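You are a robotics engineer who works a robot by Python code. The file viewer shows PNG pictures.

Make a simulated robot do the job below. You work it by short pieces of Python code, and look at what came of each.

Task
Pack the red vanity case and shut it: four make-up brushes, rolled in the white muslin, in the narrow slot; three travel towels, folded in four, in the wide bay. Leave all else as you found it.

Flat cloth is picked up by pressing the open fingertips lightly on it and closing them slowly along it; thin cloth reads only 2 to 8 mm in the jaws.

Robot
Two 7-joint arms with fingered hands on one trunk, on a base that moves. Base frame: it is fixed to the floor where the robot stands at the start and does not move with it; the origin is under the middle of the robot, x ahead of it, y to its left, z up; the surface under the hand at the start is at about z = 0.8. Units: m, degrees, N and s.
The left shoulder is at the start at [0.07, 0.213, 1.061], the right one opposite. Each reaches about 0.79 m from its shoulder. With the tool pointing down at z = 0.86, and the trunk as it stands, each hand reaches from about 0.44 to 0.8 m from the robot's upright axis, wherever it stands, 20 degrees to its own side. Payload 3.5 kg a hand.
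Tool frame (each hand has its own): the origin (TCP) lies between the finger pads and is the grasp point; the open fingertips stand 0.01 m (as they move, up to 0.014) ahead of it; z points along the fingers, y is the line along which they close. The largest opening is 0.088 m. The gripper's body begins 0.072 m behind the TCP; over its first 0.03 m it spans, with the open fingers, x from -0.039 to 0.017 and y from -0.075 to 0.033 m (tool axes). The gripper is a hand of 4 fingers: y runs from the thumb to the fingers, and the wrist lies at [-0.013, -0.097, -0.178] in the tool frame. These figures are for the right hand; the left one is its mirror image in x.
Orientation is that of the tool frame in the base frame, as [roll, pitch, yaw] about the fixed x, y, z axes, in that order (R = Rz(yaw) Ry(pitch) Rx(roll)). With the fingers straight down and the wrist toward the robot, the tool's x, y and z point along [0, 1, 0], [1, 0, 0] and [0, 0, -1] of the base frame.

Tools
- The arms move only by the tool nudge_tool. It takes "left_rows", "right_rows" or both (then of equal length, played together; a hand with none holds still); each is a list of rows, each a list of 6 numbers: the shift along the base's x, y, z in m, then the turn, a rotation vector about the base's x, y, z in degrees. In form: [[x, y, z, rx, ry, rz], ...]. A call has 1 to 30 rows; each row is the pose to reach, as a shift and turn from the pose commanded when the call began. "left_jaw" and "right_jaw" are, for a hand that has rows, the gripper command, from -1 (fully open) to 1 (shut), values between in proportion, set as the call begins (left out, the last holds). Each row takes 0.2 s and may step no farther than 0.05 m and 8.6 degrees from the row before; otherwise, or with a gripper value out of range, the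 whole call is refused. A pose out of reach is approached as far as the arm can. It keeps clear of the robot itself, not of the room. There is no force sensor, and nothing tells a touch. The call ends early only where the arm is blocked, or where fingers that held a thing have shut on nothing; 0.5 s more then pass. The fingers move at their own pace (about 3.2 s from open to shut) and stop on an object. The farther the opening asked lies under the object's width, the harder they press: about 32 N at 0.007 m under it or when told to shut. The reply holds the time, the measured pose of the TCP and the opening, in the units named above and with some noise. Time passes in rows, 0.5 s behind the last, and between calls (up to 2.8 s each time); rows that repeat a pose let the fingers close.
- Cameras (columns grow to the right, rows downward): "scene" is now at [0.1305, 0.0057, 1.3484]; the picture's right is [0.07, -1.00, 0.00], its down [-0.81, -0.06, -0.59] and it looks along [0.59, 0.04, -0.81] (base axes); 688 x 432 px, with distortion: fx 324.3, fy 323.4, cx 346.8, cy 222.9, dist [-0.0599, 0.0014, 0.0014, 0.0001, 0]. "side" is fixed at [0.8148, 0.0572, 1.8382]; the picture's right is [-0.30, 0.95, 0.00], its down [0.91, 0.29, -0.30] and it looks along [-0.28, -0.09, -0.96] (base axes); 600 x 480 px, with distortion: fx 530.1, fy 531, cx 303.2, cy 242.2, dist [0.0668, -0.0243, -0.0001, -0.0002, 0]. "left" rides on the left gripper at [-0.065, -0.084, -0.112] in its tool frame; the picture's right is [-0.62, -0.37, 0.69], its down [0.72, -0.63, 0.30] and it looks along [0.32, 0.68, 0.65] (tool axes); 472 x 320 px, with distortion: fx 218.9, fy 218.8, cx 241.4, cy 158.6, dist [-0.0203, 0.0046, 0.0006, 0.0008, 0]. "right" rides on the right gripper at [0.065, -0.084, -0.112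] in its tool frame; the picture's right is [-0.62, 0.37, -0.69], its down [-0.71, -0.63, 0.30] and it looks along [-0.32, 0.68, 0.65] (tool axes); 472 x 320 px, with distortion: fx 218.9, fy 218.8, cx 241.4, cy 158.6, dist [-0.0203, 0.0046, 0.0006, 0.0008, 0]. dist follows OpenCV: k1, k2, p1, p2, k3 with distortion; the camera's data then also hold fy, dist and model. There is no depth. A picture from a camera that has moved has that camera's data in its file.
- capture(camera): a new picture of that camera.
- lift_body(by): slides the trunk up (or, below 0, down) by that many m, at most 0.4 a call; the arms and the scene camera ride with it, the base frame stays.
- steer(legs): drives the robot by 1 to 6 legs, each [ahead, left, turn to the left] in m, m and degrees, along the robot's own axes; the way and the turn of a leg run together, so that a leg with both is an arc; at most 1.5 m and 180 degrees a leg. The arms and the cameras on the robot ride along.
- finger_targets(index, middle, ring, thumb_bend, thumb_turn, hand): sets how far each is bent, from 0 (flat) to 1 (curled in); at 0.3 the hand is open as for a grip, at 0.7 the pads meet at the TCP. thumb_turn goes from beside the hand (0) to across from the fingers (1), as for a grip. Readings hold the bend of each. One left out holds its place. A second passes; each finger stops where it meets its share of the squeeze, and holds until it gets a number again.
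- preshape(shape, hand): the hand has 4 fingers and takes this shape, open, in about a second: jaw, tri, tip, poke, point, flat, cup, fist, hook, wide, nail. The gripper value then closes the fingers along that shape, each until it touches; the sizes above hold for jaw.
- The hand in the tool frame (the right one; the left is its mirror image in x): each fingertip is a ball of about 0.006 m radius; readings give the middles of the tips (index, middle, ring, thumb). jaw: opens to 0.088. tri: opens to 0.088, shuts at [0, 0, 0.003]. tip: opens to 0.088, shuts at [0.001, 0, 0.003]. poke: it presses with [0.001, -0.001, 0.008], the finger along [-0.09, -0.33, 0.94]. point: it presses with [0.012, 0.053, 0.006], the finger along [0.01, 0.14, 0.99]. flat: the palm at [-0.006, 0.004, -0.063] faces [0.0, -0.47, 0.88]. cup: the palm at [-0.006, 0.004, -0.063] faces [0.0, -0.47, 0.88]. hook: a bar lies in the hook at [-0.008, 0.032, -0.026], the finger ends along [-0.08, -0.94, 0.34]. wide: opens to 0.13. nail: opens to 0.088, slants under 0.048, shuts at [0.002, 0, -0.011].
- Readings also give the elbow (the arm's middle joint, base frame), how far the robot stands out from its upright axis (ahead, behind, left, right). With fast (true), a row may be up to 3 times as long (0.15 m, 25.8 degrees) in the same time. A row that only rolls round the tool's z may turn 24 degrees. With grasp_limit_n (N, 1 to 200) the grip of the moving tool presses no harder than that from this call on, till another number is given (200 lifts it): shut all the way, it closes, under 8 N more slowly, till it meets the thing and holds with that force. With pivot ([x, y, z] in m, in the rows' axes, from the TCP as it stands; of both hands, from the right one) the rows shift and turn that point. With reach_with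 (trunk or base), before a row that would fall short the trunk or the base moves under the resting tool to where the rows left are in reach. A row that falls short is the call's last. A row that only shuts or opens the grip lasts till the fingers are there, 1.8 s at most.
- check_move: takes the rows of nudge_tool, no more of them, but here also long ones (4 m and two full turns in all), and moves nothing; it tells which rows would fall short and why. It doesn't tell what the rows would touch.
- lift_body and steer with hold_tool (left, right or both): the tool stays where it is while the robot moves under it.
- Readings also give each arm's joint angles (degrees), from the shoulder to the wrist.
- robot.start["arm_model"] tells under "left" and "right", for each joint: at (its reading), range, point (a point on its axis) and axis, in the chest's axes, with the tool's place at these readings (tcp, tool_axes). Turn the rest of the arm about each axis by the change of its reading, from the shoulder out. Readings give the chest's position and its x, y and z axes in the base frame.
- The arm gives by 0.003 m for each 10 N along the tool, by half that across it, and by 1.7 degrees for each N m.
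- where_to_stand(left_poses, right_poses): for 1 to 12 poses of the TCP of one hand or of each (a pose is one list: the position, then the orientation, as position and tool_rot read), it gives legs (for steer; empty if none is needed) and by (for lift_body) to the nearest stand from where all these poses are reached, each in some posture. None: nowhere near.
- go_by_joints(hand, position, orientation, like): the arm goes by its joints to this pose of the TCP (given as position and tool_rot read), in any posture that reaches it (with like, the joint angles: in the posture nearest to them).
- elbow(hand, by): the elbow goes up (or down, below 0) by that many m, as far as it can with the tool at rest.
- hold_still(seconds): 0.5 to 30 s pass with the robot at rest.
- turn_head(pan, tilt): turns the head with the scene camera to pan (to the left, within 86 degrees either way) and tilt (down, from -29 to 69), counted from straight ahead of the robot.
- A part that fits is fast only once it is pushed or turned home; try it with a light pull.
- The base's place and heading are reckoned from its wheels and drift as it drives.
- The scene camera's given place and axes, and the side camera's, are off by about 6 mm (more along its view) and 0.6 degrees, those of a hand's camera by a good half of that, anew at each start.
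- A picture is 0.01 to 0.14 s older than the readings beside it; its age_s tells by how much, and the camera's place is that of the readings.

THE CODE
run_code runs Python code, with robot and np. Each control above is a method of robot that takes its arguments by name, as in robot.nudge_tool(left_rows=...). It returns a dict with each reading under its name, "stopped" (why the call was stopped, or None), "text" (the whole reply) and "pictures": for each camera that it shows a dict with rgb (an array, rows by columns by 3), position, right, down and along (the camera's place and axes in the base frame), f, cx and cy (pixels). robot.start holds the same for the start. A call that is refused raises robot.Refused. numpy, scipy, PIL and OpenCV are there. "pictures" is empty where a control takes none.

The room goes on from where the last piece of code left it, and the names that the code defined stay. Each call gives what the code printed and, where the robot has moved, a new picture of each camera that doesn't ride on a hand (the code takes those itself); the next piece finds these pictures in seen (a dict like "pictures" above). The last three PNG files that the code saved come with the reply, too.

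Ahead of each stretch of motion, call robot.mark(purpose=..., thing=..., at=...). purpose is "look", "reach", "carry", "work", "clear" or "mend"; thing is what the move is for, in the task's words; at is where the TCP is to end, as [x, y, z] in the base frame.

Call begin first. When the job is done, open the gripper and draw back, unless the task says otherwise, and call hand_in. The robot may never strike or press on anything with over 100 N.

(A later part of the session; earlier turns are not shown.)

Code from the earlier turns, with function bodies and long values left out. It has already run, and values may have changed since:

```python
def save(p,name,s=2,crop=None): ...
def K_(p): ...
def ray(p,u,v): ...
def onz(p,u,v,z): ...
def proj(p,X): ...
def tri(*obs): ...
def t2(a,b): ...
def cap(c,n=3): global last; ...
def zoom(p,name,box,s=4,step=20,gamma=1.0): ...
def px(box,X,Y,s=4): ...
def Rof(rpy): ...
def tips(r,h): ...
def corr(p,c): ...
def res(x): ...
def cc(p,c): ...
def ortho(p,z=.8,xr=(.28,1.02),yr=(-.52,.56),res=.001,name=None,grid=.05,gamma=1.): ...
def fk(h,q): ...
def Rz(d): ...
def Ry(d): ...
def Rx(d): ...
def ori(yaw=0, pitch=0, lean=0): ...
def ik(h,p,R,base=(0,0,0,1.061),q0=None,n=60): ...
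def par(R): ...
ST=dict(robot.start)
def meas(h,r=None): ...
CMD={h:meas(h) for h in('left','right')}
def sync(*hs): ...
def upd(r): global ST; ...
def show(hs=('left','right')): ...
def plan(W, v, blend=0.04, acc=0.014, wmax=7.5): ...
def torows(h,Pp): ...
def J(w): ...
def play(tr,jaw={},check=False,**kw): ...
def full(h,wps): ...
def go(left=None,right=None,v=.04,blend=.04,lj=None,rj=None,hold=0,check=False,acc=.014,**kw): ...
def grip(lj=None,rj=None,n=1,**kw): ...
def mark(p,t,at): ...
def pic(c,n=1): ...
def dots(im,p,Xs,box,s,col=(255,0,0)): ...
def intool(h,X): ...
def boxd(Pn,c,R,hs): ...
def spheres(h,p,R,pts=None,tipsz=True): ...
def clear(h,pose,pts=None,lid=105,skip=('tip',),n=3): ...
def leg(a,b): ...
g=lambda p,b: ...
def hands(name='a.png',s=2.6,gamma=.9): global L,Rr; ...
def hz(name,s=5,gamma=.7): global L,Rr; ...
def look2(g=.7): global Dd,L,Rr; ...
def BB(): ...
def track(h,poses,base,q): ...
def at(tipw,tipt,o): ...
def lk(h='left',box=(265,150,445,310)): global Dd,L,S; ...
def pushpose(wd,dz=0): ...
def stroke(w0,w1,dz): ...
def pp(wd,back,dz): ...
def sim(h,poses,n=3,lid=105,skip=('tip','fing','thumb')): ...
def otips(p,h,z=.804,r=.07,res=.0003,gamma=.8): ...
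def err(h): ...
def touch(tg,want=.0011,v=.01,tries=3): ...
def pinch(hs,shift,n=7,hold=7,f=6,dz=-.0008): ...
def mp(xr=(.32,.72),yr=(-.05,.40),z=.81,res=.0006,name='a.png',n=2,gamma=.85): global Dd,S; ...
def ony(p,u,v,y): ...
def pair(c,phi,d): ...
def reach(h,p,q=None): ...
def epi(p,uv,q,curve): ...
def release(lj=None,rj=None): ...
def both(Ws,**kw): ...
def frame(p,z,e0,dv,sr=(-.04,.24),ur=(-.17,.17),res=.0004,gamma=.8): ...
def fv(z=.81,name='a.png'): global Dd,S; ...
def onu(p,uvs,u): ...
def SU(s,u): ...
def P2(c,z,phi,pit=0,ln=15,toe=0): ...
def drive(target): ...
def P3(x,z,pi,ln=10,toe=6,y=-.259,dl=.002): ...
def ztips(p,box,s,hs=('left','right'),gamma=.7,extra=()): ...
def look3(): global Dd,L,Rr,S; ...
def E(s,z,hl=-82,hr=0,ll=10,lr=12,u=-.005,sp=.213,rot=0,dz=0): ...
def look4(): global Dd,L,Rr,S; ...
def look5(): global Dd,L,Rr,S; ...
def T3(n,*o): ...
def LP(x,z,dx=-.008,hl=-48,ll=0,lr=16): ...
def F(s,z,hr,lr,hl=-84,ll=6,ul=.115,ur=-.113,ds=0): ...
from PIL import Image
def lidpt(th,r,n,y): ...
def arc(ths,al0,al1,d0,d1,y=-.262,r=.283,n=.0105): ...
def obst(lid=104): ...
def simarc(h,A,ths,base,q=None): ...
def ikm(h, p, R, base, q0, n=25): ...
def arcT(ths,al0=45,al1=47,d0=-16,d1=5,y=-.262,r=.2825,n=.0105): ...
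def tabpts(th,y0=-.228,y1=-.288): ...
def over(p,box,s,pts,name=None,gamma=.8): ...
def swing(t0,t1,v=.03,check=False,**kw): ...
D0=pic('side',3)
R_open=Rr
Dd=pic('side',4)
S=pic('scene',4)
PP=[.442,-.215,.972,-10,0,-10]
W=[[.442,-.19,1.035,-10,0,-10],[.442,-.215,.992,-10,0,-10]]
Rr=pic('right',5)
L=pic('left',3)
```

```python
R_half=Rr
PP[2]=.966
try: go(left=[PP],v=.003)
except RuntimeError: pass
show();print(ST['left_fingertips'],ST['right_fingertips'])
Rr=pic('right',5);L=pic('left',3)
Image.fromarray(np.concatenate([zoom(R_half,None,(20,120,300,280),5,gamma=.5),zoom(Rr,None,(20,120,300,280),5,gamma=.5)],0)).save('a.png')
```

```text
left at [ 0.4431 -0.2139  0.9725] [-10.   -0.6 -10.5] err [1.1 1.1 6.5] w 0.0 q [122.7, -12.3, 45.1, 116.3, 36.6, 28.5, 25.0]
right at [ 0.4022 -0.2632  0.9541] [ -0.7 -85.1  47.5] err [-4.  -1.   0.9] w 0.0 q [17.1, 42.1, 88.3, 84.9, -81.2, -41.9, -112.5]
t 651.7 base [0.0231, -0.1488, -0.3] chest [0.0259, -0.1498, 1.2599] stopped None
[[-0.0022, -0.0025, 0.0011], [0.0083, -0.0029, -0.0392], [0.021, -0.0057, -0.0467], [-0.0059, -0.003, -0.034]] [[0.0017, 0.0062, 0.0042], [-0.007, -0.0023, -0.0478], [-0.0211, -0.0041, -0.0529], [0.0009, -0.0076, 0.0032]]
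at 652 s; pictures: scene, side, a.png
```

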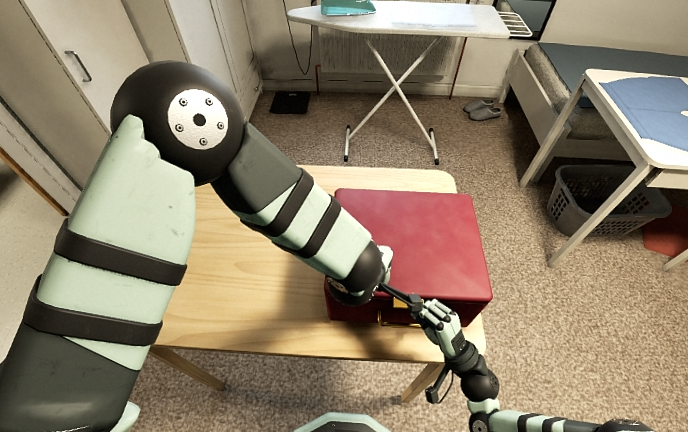

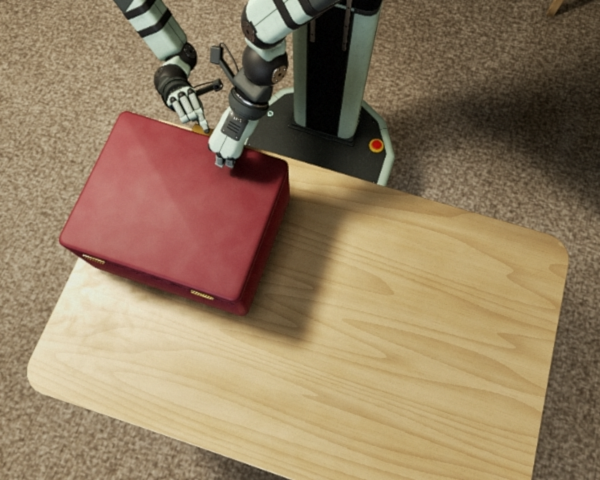

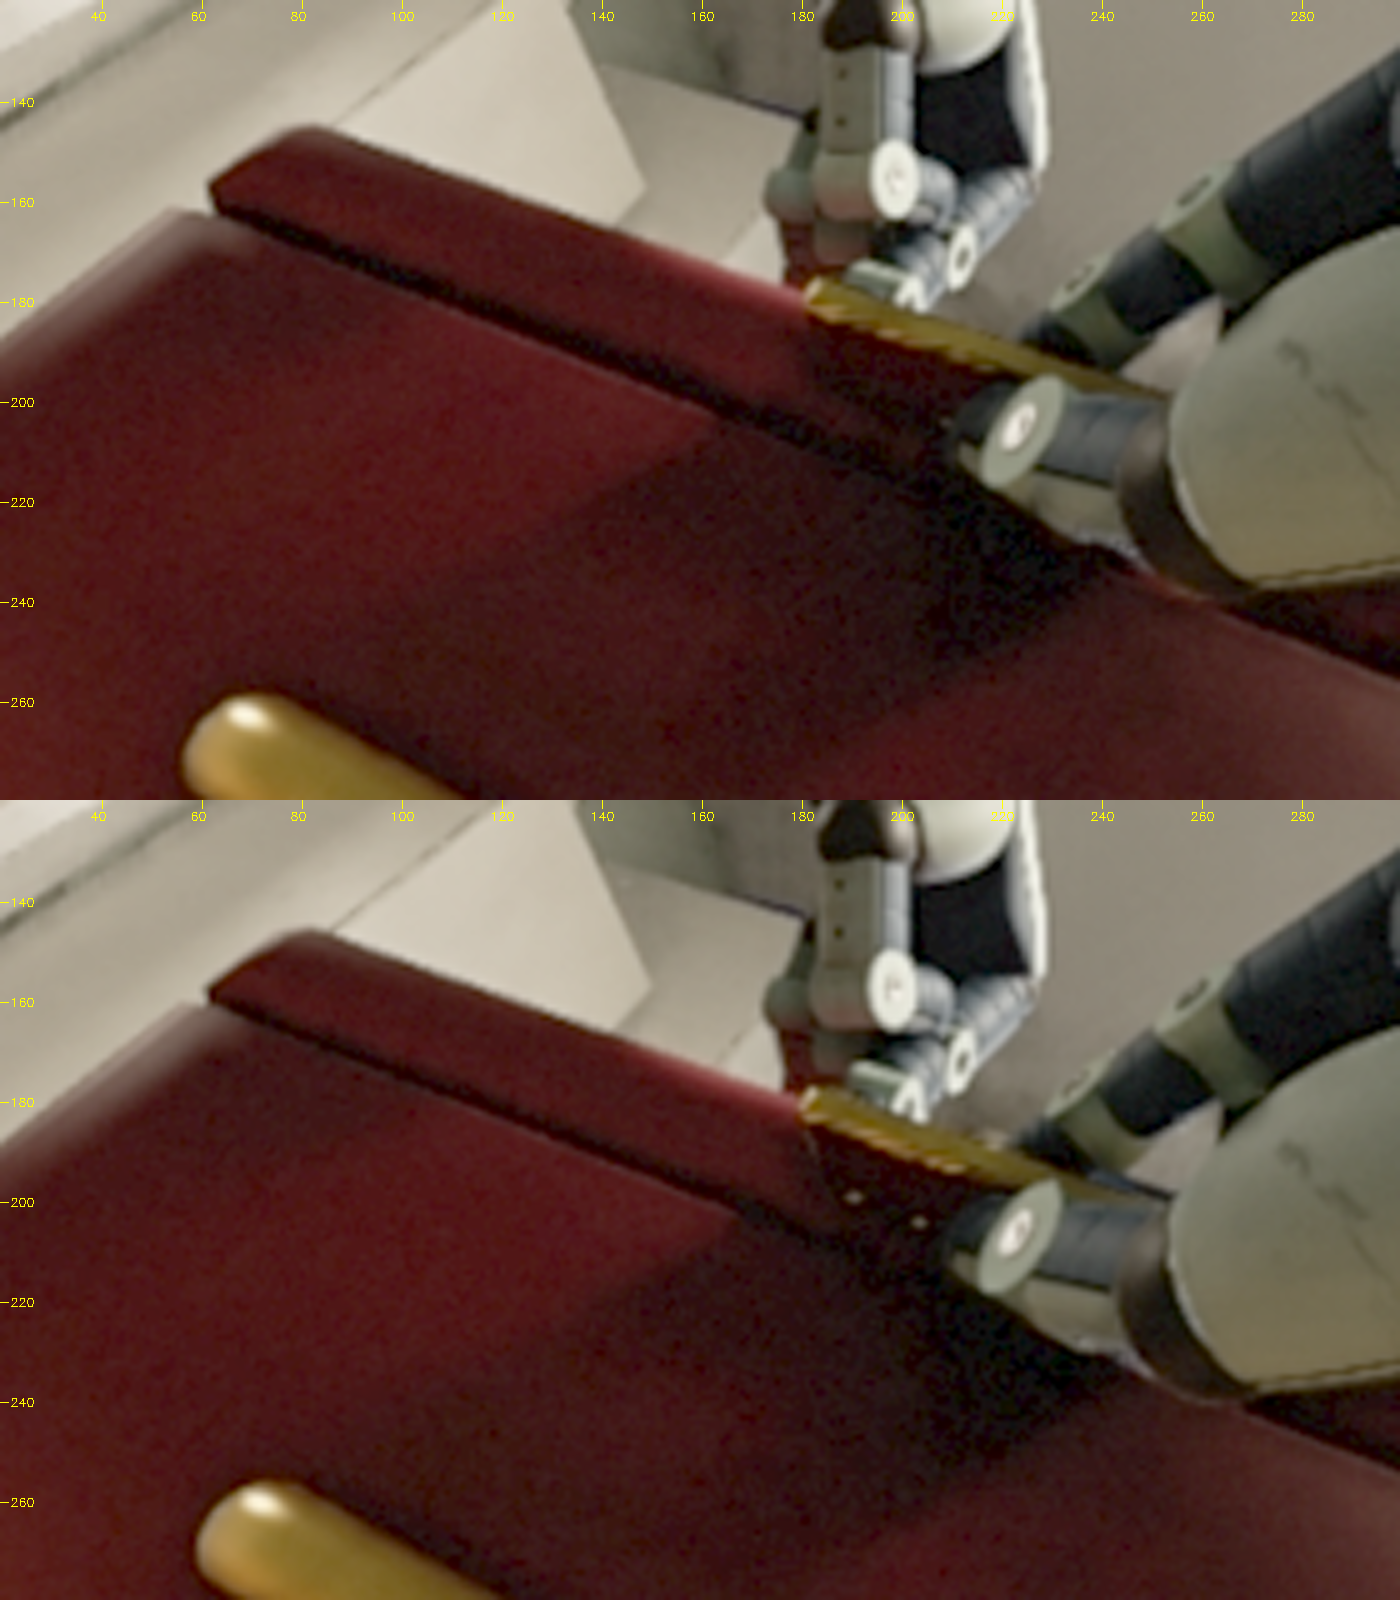

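```python
R_3=Rr
PP[2]=.961
try: go(left=[PP],v=.003)
except RuntimeError: pass
show();print(ST['left_fingertips'],ST['right_fingertips'])
Rr=pic('right',5);L=pic('left',3)
Image.fromarray(np.concatenate([zoom(R_3,None,(30,130,200,230),8,gamma=.5),zoom(Rr,None,(30,130,200,230),8,gamma=.5)],0)).save('a.png')
```

```text
left at [ 0.444  -0.214   0.9719] [ -9.9  -0.8 -10.7] err [ 2.   1.  10.9] w 0.0 q [122.5, -12.3, 44.9, 116.1, 36.4, 28.9, 24.8]
right at [ 0.4021 -0.2632  0.9542] [ -0.8 -85.1  47.5] err [-4.1 -1.   1. ] w 0.0 q [17.1, 42.1, 88.4, 84.7, -81.2, -41.9, -112.4]
t 652.6 base [0.0231, -0.1488, -0.3] chest [0.0246, -0.1495, 1.2599] stopped None
[[-0.0021, -0.0028, 0.0009], [0.0083, -0.0029, -0.0392], [0.021, -0.0057, -0.0467], [-0.0059, -0.003, -0.034]] [[0.0017, 0.0062, 0.0042], [-0.007, -0.0023, -0.0478], [-0.0211, -0.0041, -0.0529], [0.0009, -0.0076, 0.0032]]
at 653 s; pictures: scene, side, a.png
```

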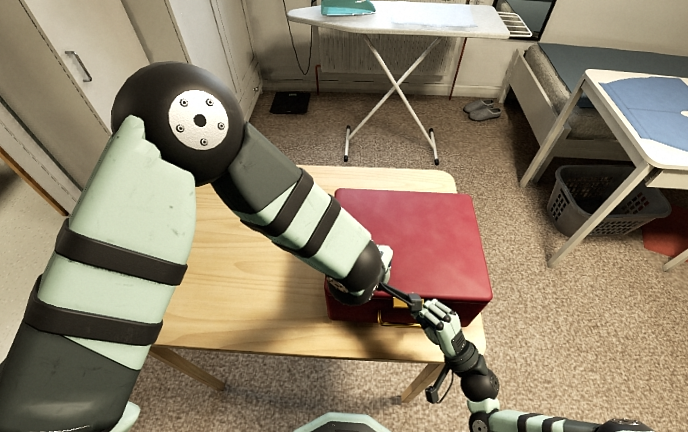

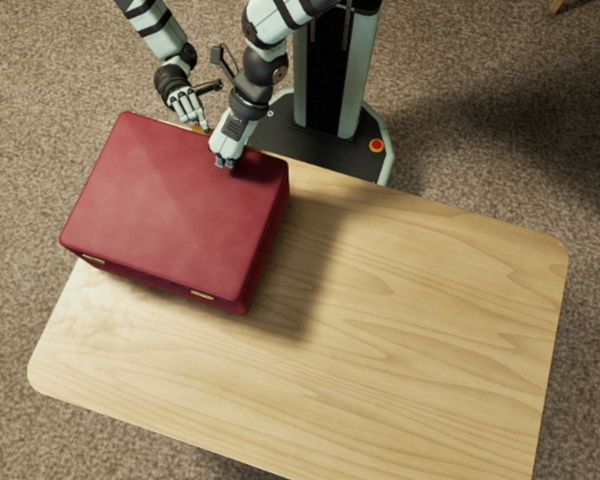

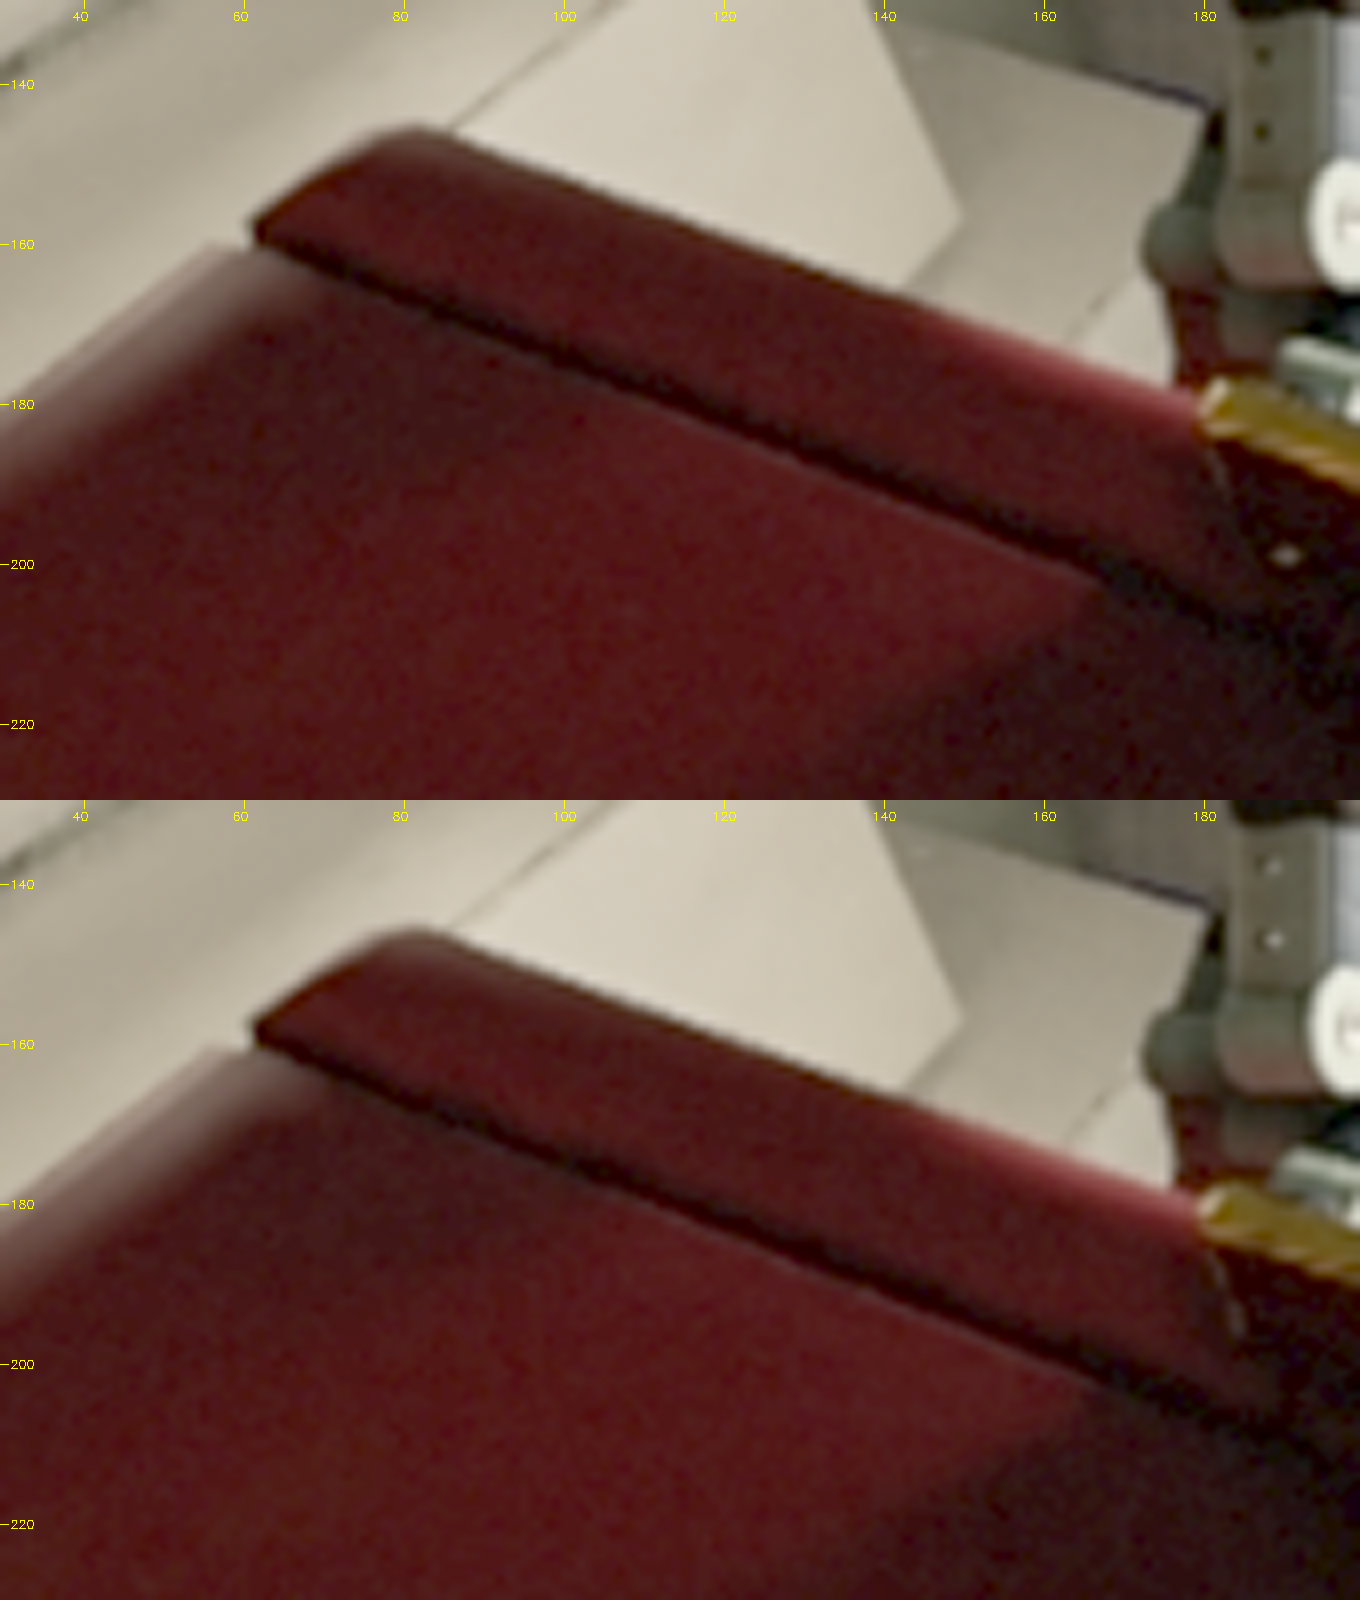

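```python
R_4=Rr
mark('clear','lid of the red vanity case',[.44,.05,1.06])
go(left=[[.442,-.212,1.02,-10,0,-10],[.44,.05,1.06,-10,0,-15]],v=[.025,.045],blend=.035)
R_5=pic('right',5);show(['right']);print(ST['right_fingertips'])
P=CMD['right'].copy();P[2]+=.0055
mark('work','lid of the red vanity case (light pull on its tab)',P)
try: go(right=[list(P)],v=.004)
except RuntimeError: pass
show(['right']);print(ST['right_fingertips'])
Rr=pic('right',5);L=pic('left',5)
Image.fromarray(np.concatenate([zoom(R_5,None,(30,130,260,240),7,gamma=.5),zoom(Rr,None,(30,130,260,240),7,gamma=.5)],0)).save('a.png')
zoom(L,'c.png',(250,30,472,200),7,gamma=.6);
```

```text
right at [ 0.4027 -0.2621  0.9539] [  0.  -85.   46.7] err [-3.5  0.1  0.7] w 0.001 q [17.1, 42.2, 88.2, 85.0, -81.1, -41.8, -112.5]
t 655.6 base [0.0231, -0.1488, -0.3] chest [0.0265, -0.1482, 1.2593] stopped None
[[0.0016, 0.0062, 0.0025], [-0.0074, -0.0032, -0.0456], [-0.0207, -0.0046, -0.0515], [0.0, -0.008, 0.0027]]
right at [ 0.403  -0.2619  0.958 ] [  0.8 -85.   45.9] err [-3.2  0.3 -0.7] w 0.0013 q [15.4, 43.3, 91.5, 87.4, -77.6, -42.9, -114.7]
t 656.5 base [0.0231, -0.1488, -0.3] chest [0.0266, -0.1481, 1.2599] stopped None
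[[0.0019, 0.0027, 0.0025], [-0.0071, -0.0033, -0.0447], [-0.0207, -0.0046, -0.0515], [0.0004, -0.0131, 0.0023]]
at 657 s; pictures: scene, side, a.png, c.png
```

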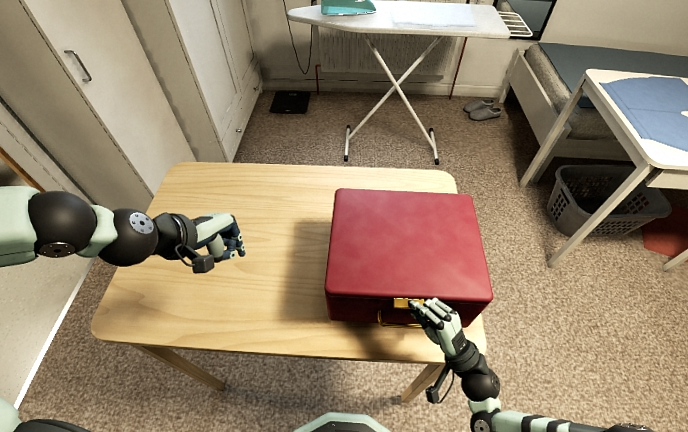

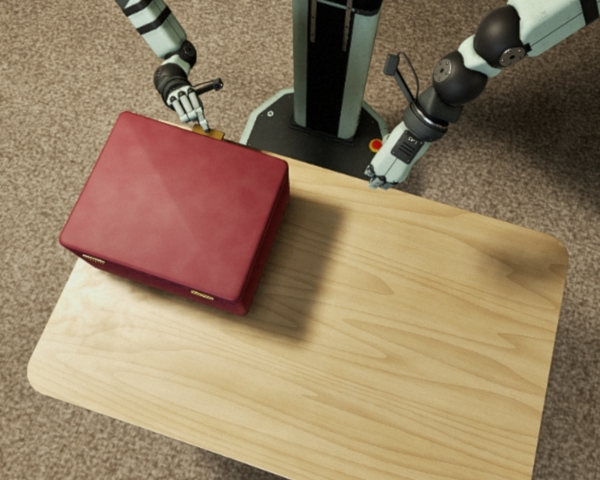

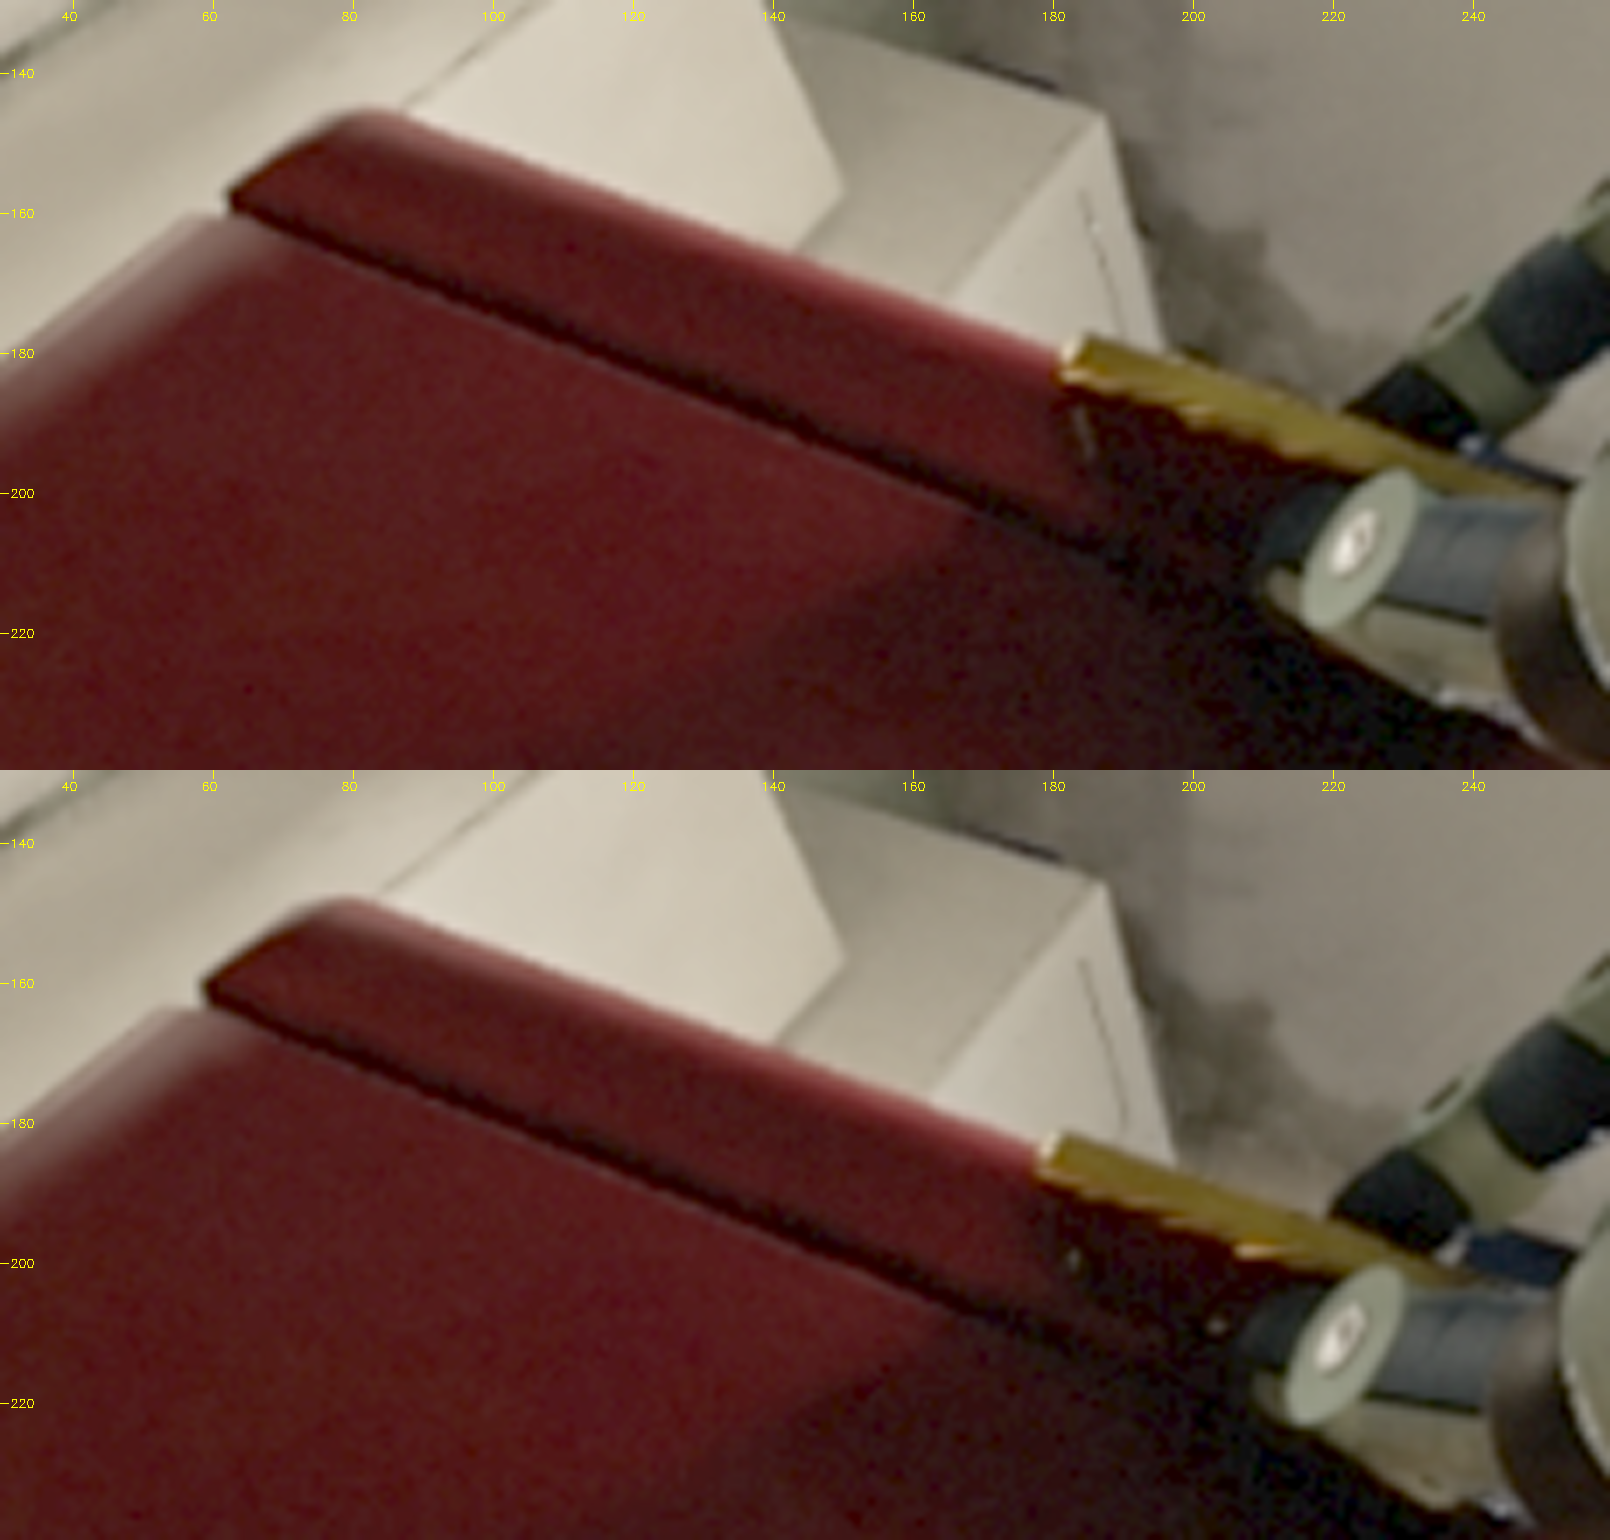

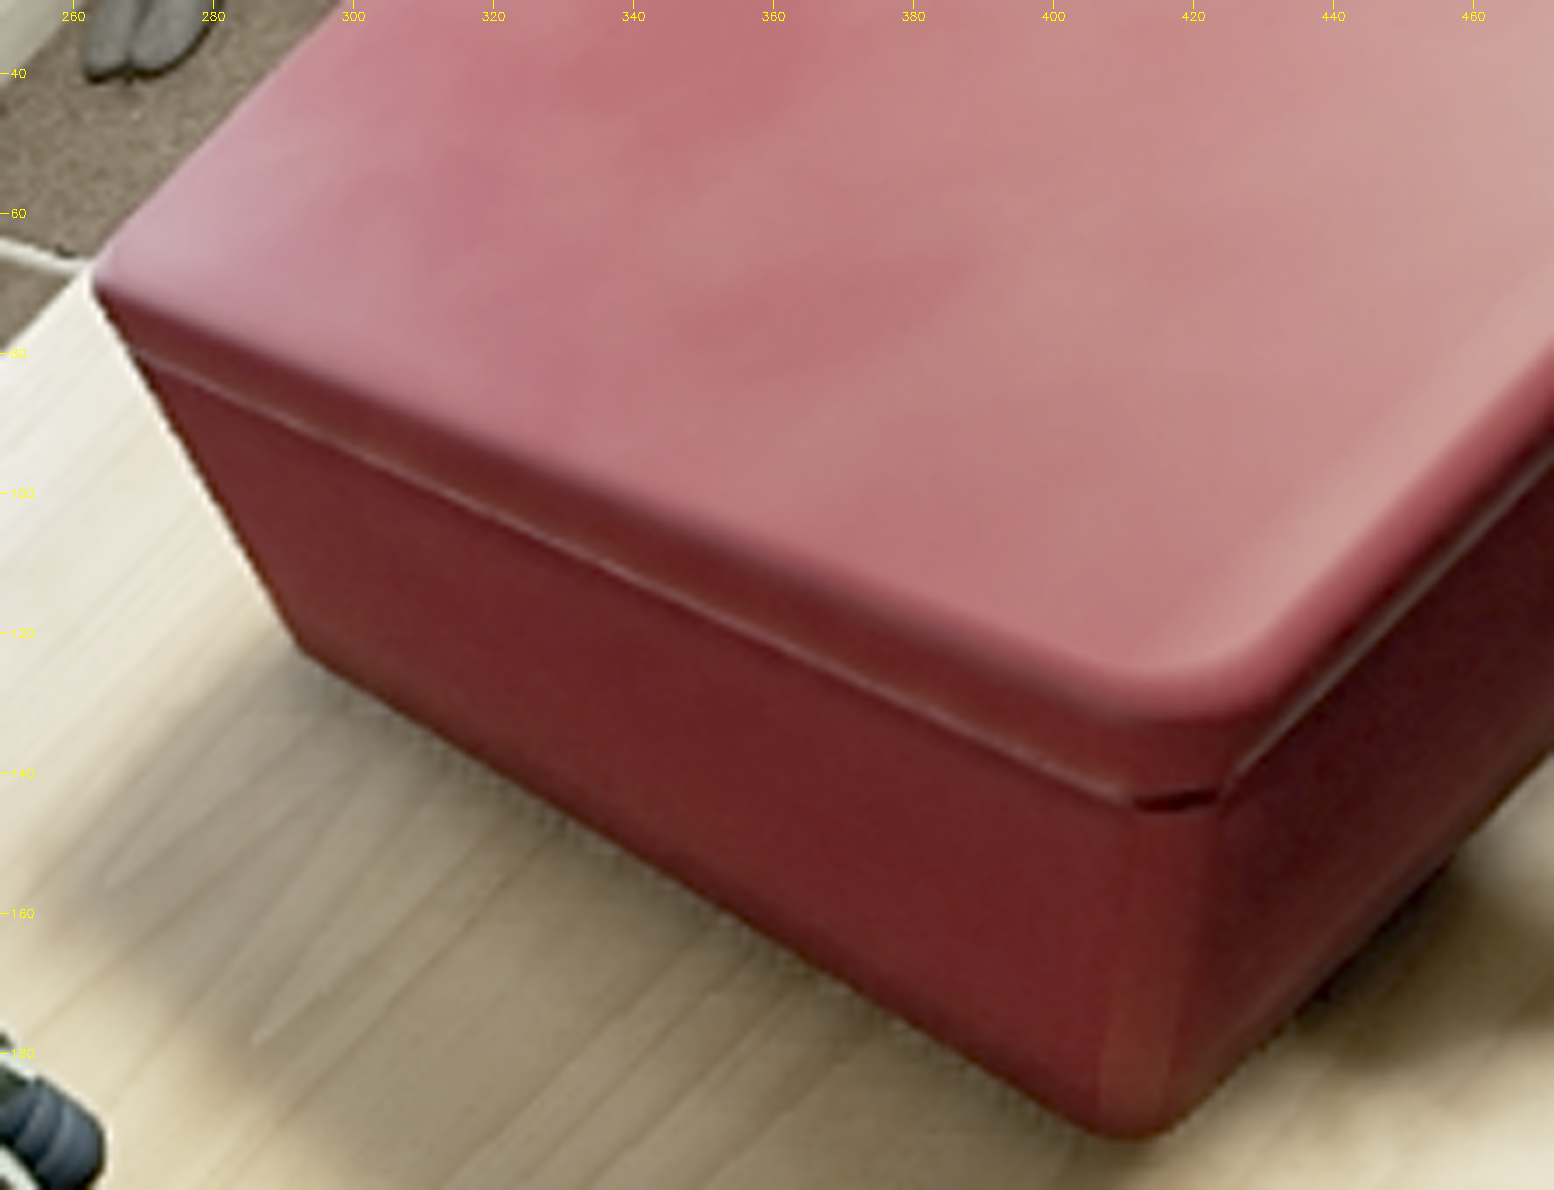

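```python
W=[[.366,-.295,.957,0,-83,47],[.335,-.42,1.03,0,-60,35]]
r=go(right=W,check=True,blend=.03)
sim('right',W,lid=0,skip=('tip',))
if 'every row' in r['text']:
    mark('clear','lid of the red vanity case',W[-1])
    release(rj=J(.03))
    show(['right']);print(ST['right_fingertips'])
    assert ST['right_gripper_width']>.018
    go(right=W,v=[.025,.04],blend=.03,rj=-1)
    upd(robot.preshape(shape='jaw',hand='left'))
    show()
    Rr=pic('right',4);L=pic('left',4);S=pic('scene',4)
    zoom(Rr,'a.png',(0,0,472,320),3,gamma=.6)
    zoom(L,'c.png',(250,30,472,200),6,gamma=.6)
    zoom(S,'b.png',(300,170,520,350),6,gamma=.6)
```

```text
8 rows; every row is in reach
right fingertips at the last pose, as now bent (base frame): [[0.337, -0.416, 1.032], [0.303, -0.451, 1.045], [0.305, -0.466, 1.042], [0.33, -0.418, 1.019]]
right [0.366, -0.295, 0.957, 0.0, -83.0, 47.0] e 0.0002 [11, 49, 91, 91, -82, -45, -112] elb [ 0.13 -0.57  1.05] (0.013, 'lid', 'fing')
right [0.335, -0.42, 1.03, 0.0, -60.0, 35.0] e 0.0 [6, 87, 85, 125, -81, -28, -111] elb [ 0.09 -0.66  1.21] (0.053, 'lid', 'fing')
right at [ 0.4058 -0.261   0.9596] [  0.1 -85.   46.7] err [-0.4  1.2  0.9] w 0.0286 q [15.8, 43.2, 91.5, 87.4, -77.5, -42.7, -114.7]
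t 659.1 base [0.0231, -0.1488, -0.3] chest [0.0264, -0.1478, 1.26] stopped None
[[0.0, 0.0209, 0.0041], [-0.0072, -0.0028, -0.0402], [-0.0211, -0.0056, -0.0473], [0.0002, -0.0223, 0.002]]
left at [0.4393 0.0508 1.0611] [-10.   -0.2 -15.1] err [-0.7  0.8  1.1] w 0.0801 q [153.5, 54.5, 14.8, 137.7, 23.3, 13.4, -32.4]
right at [ 0.3346 -0.4195  1.0308] [  0.1 -59.9  34.7] err [-0.4  0.5  0.8] w 0.0785 q [-5.5, 87.1, 95.7, 126.1, -80.6, -28.6, -111.6]
t 662.4 base [0.0231, -0.1488, -0.3] chest [0.0259, -0.1487, 1.2601] stopped None
at 666 s; pictures: scene, side, a.png, c.png, b.png
```

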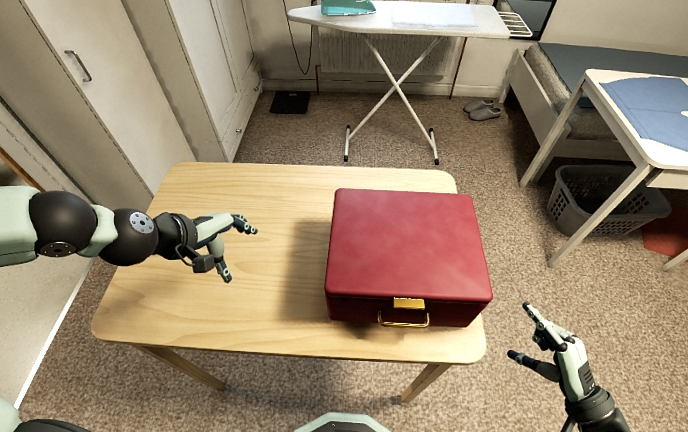

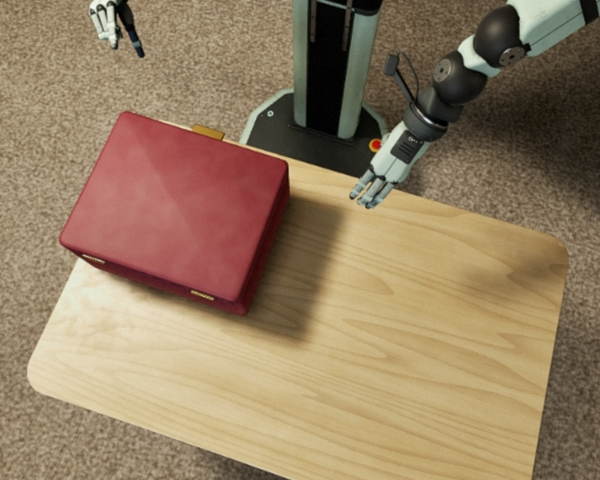

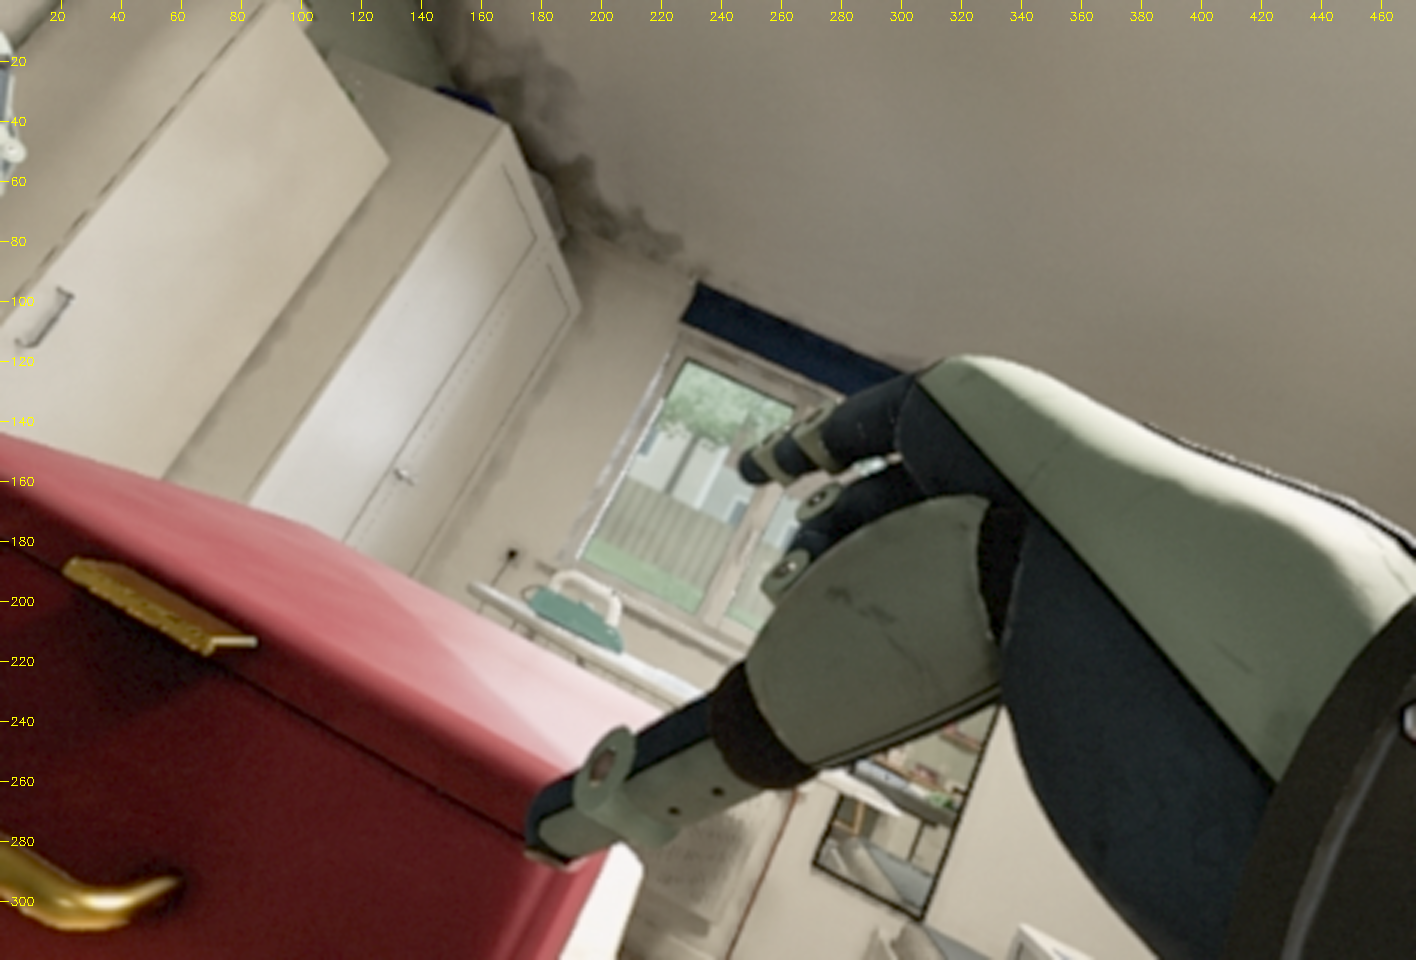

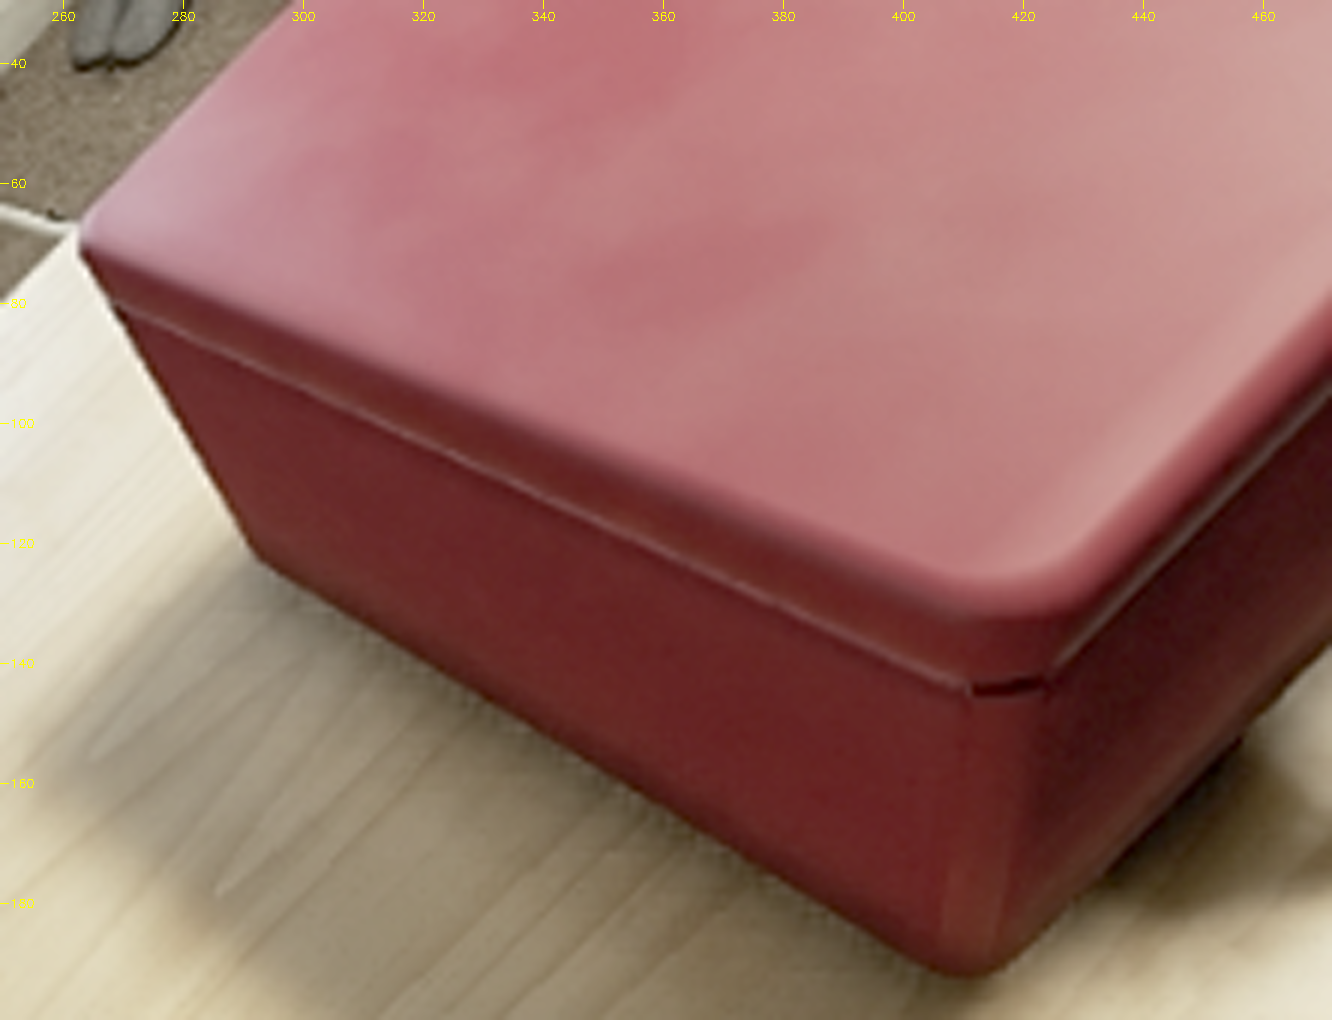

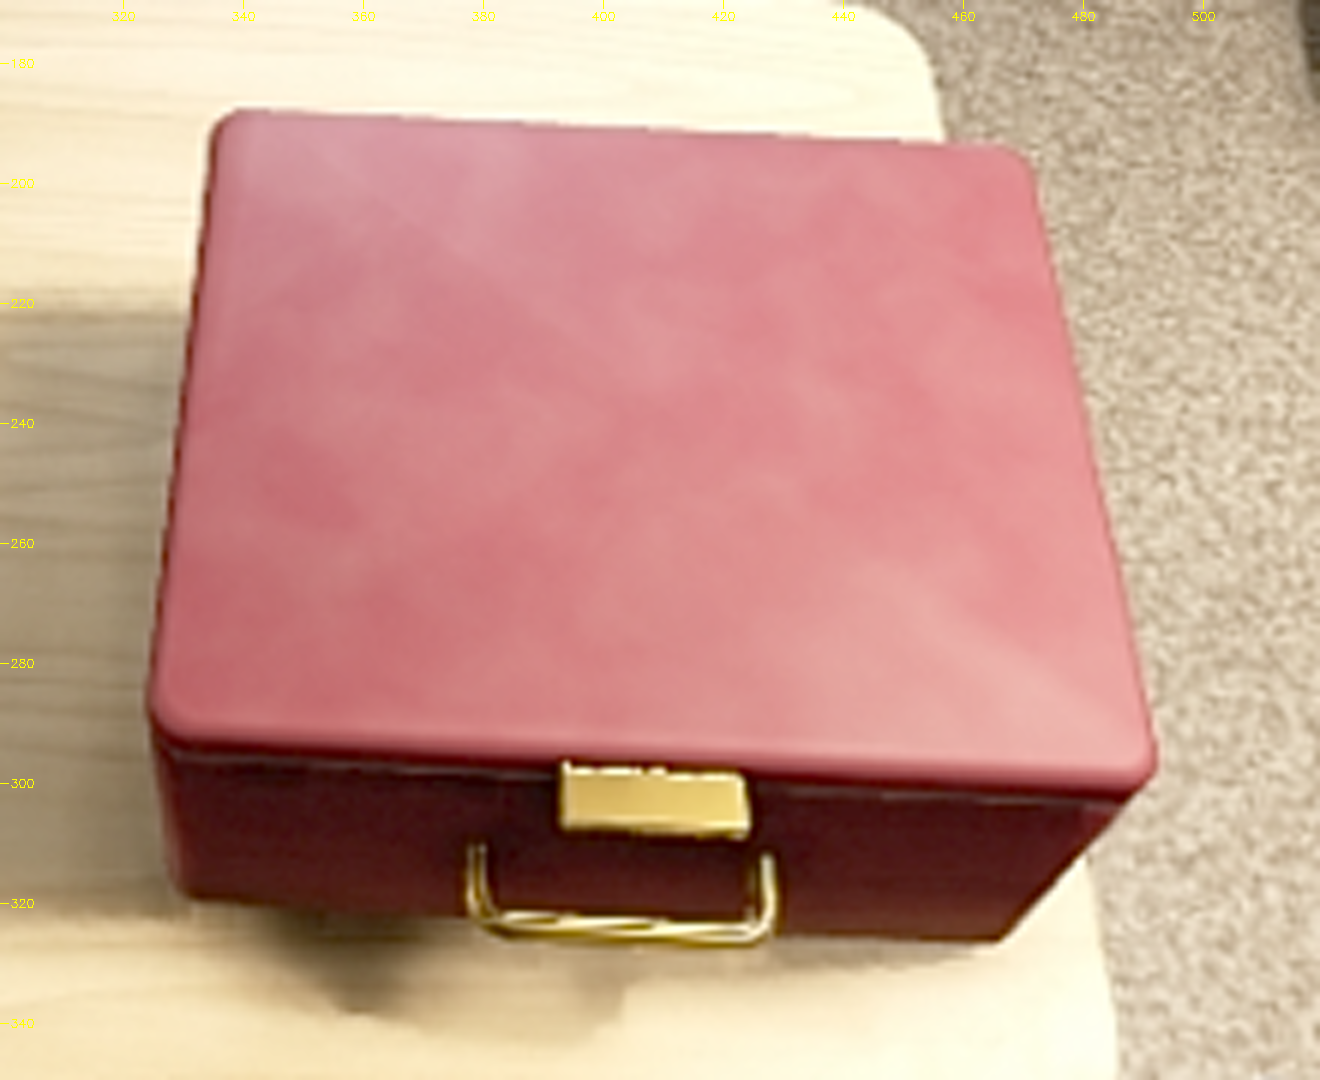

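Request:
hand_in()

```text
Handed in.
```

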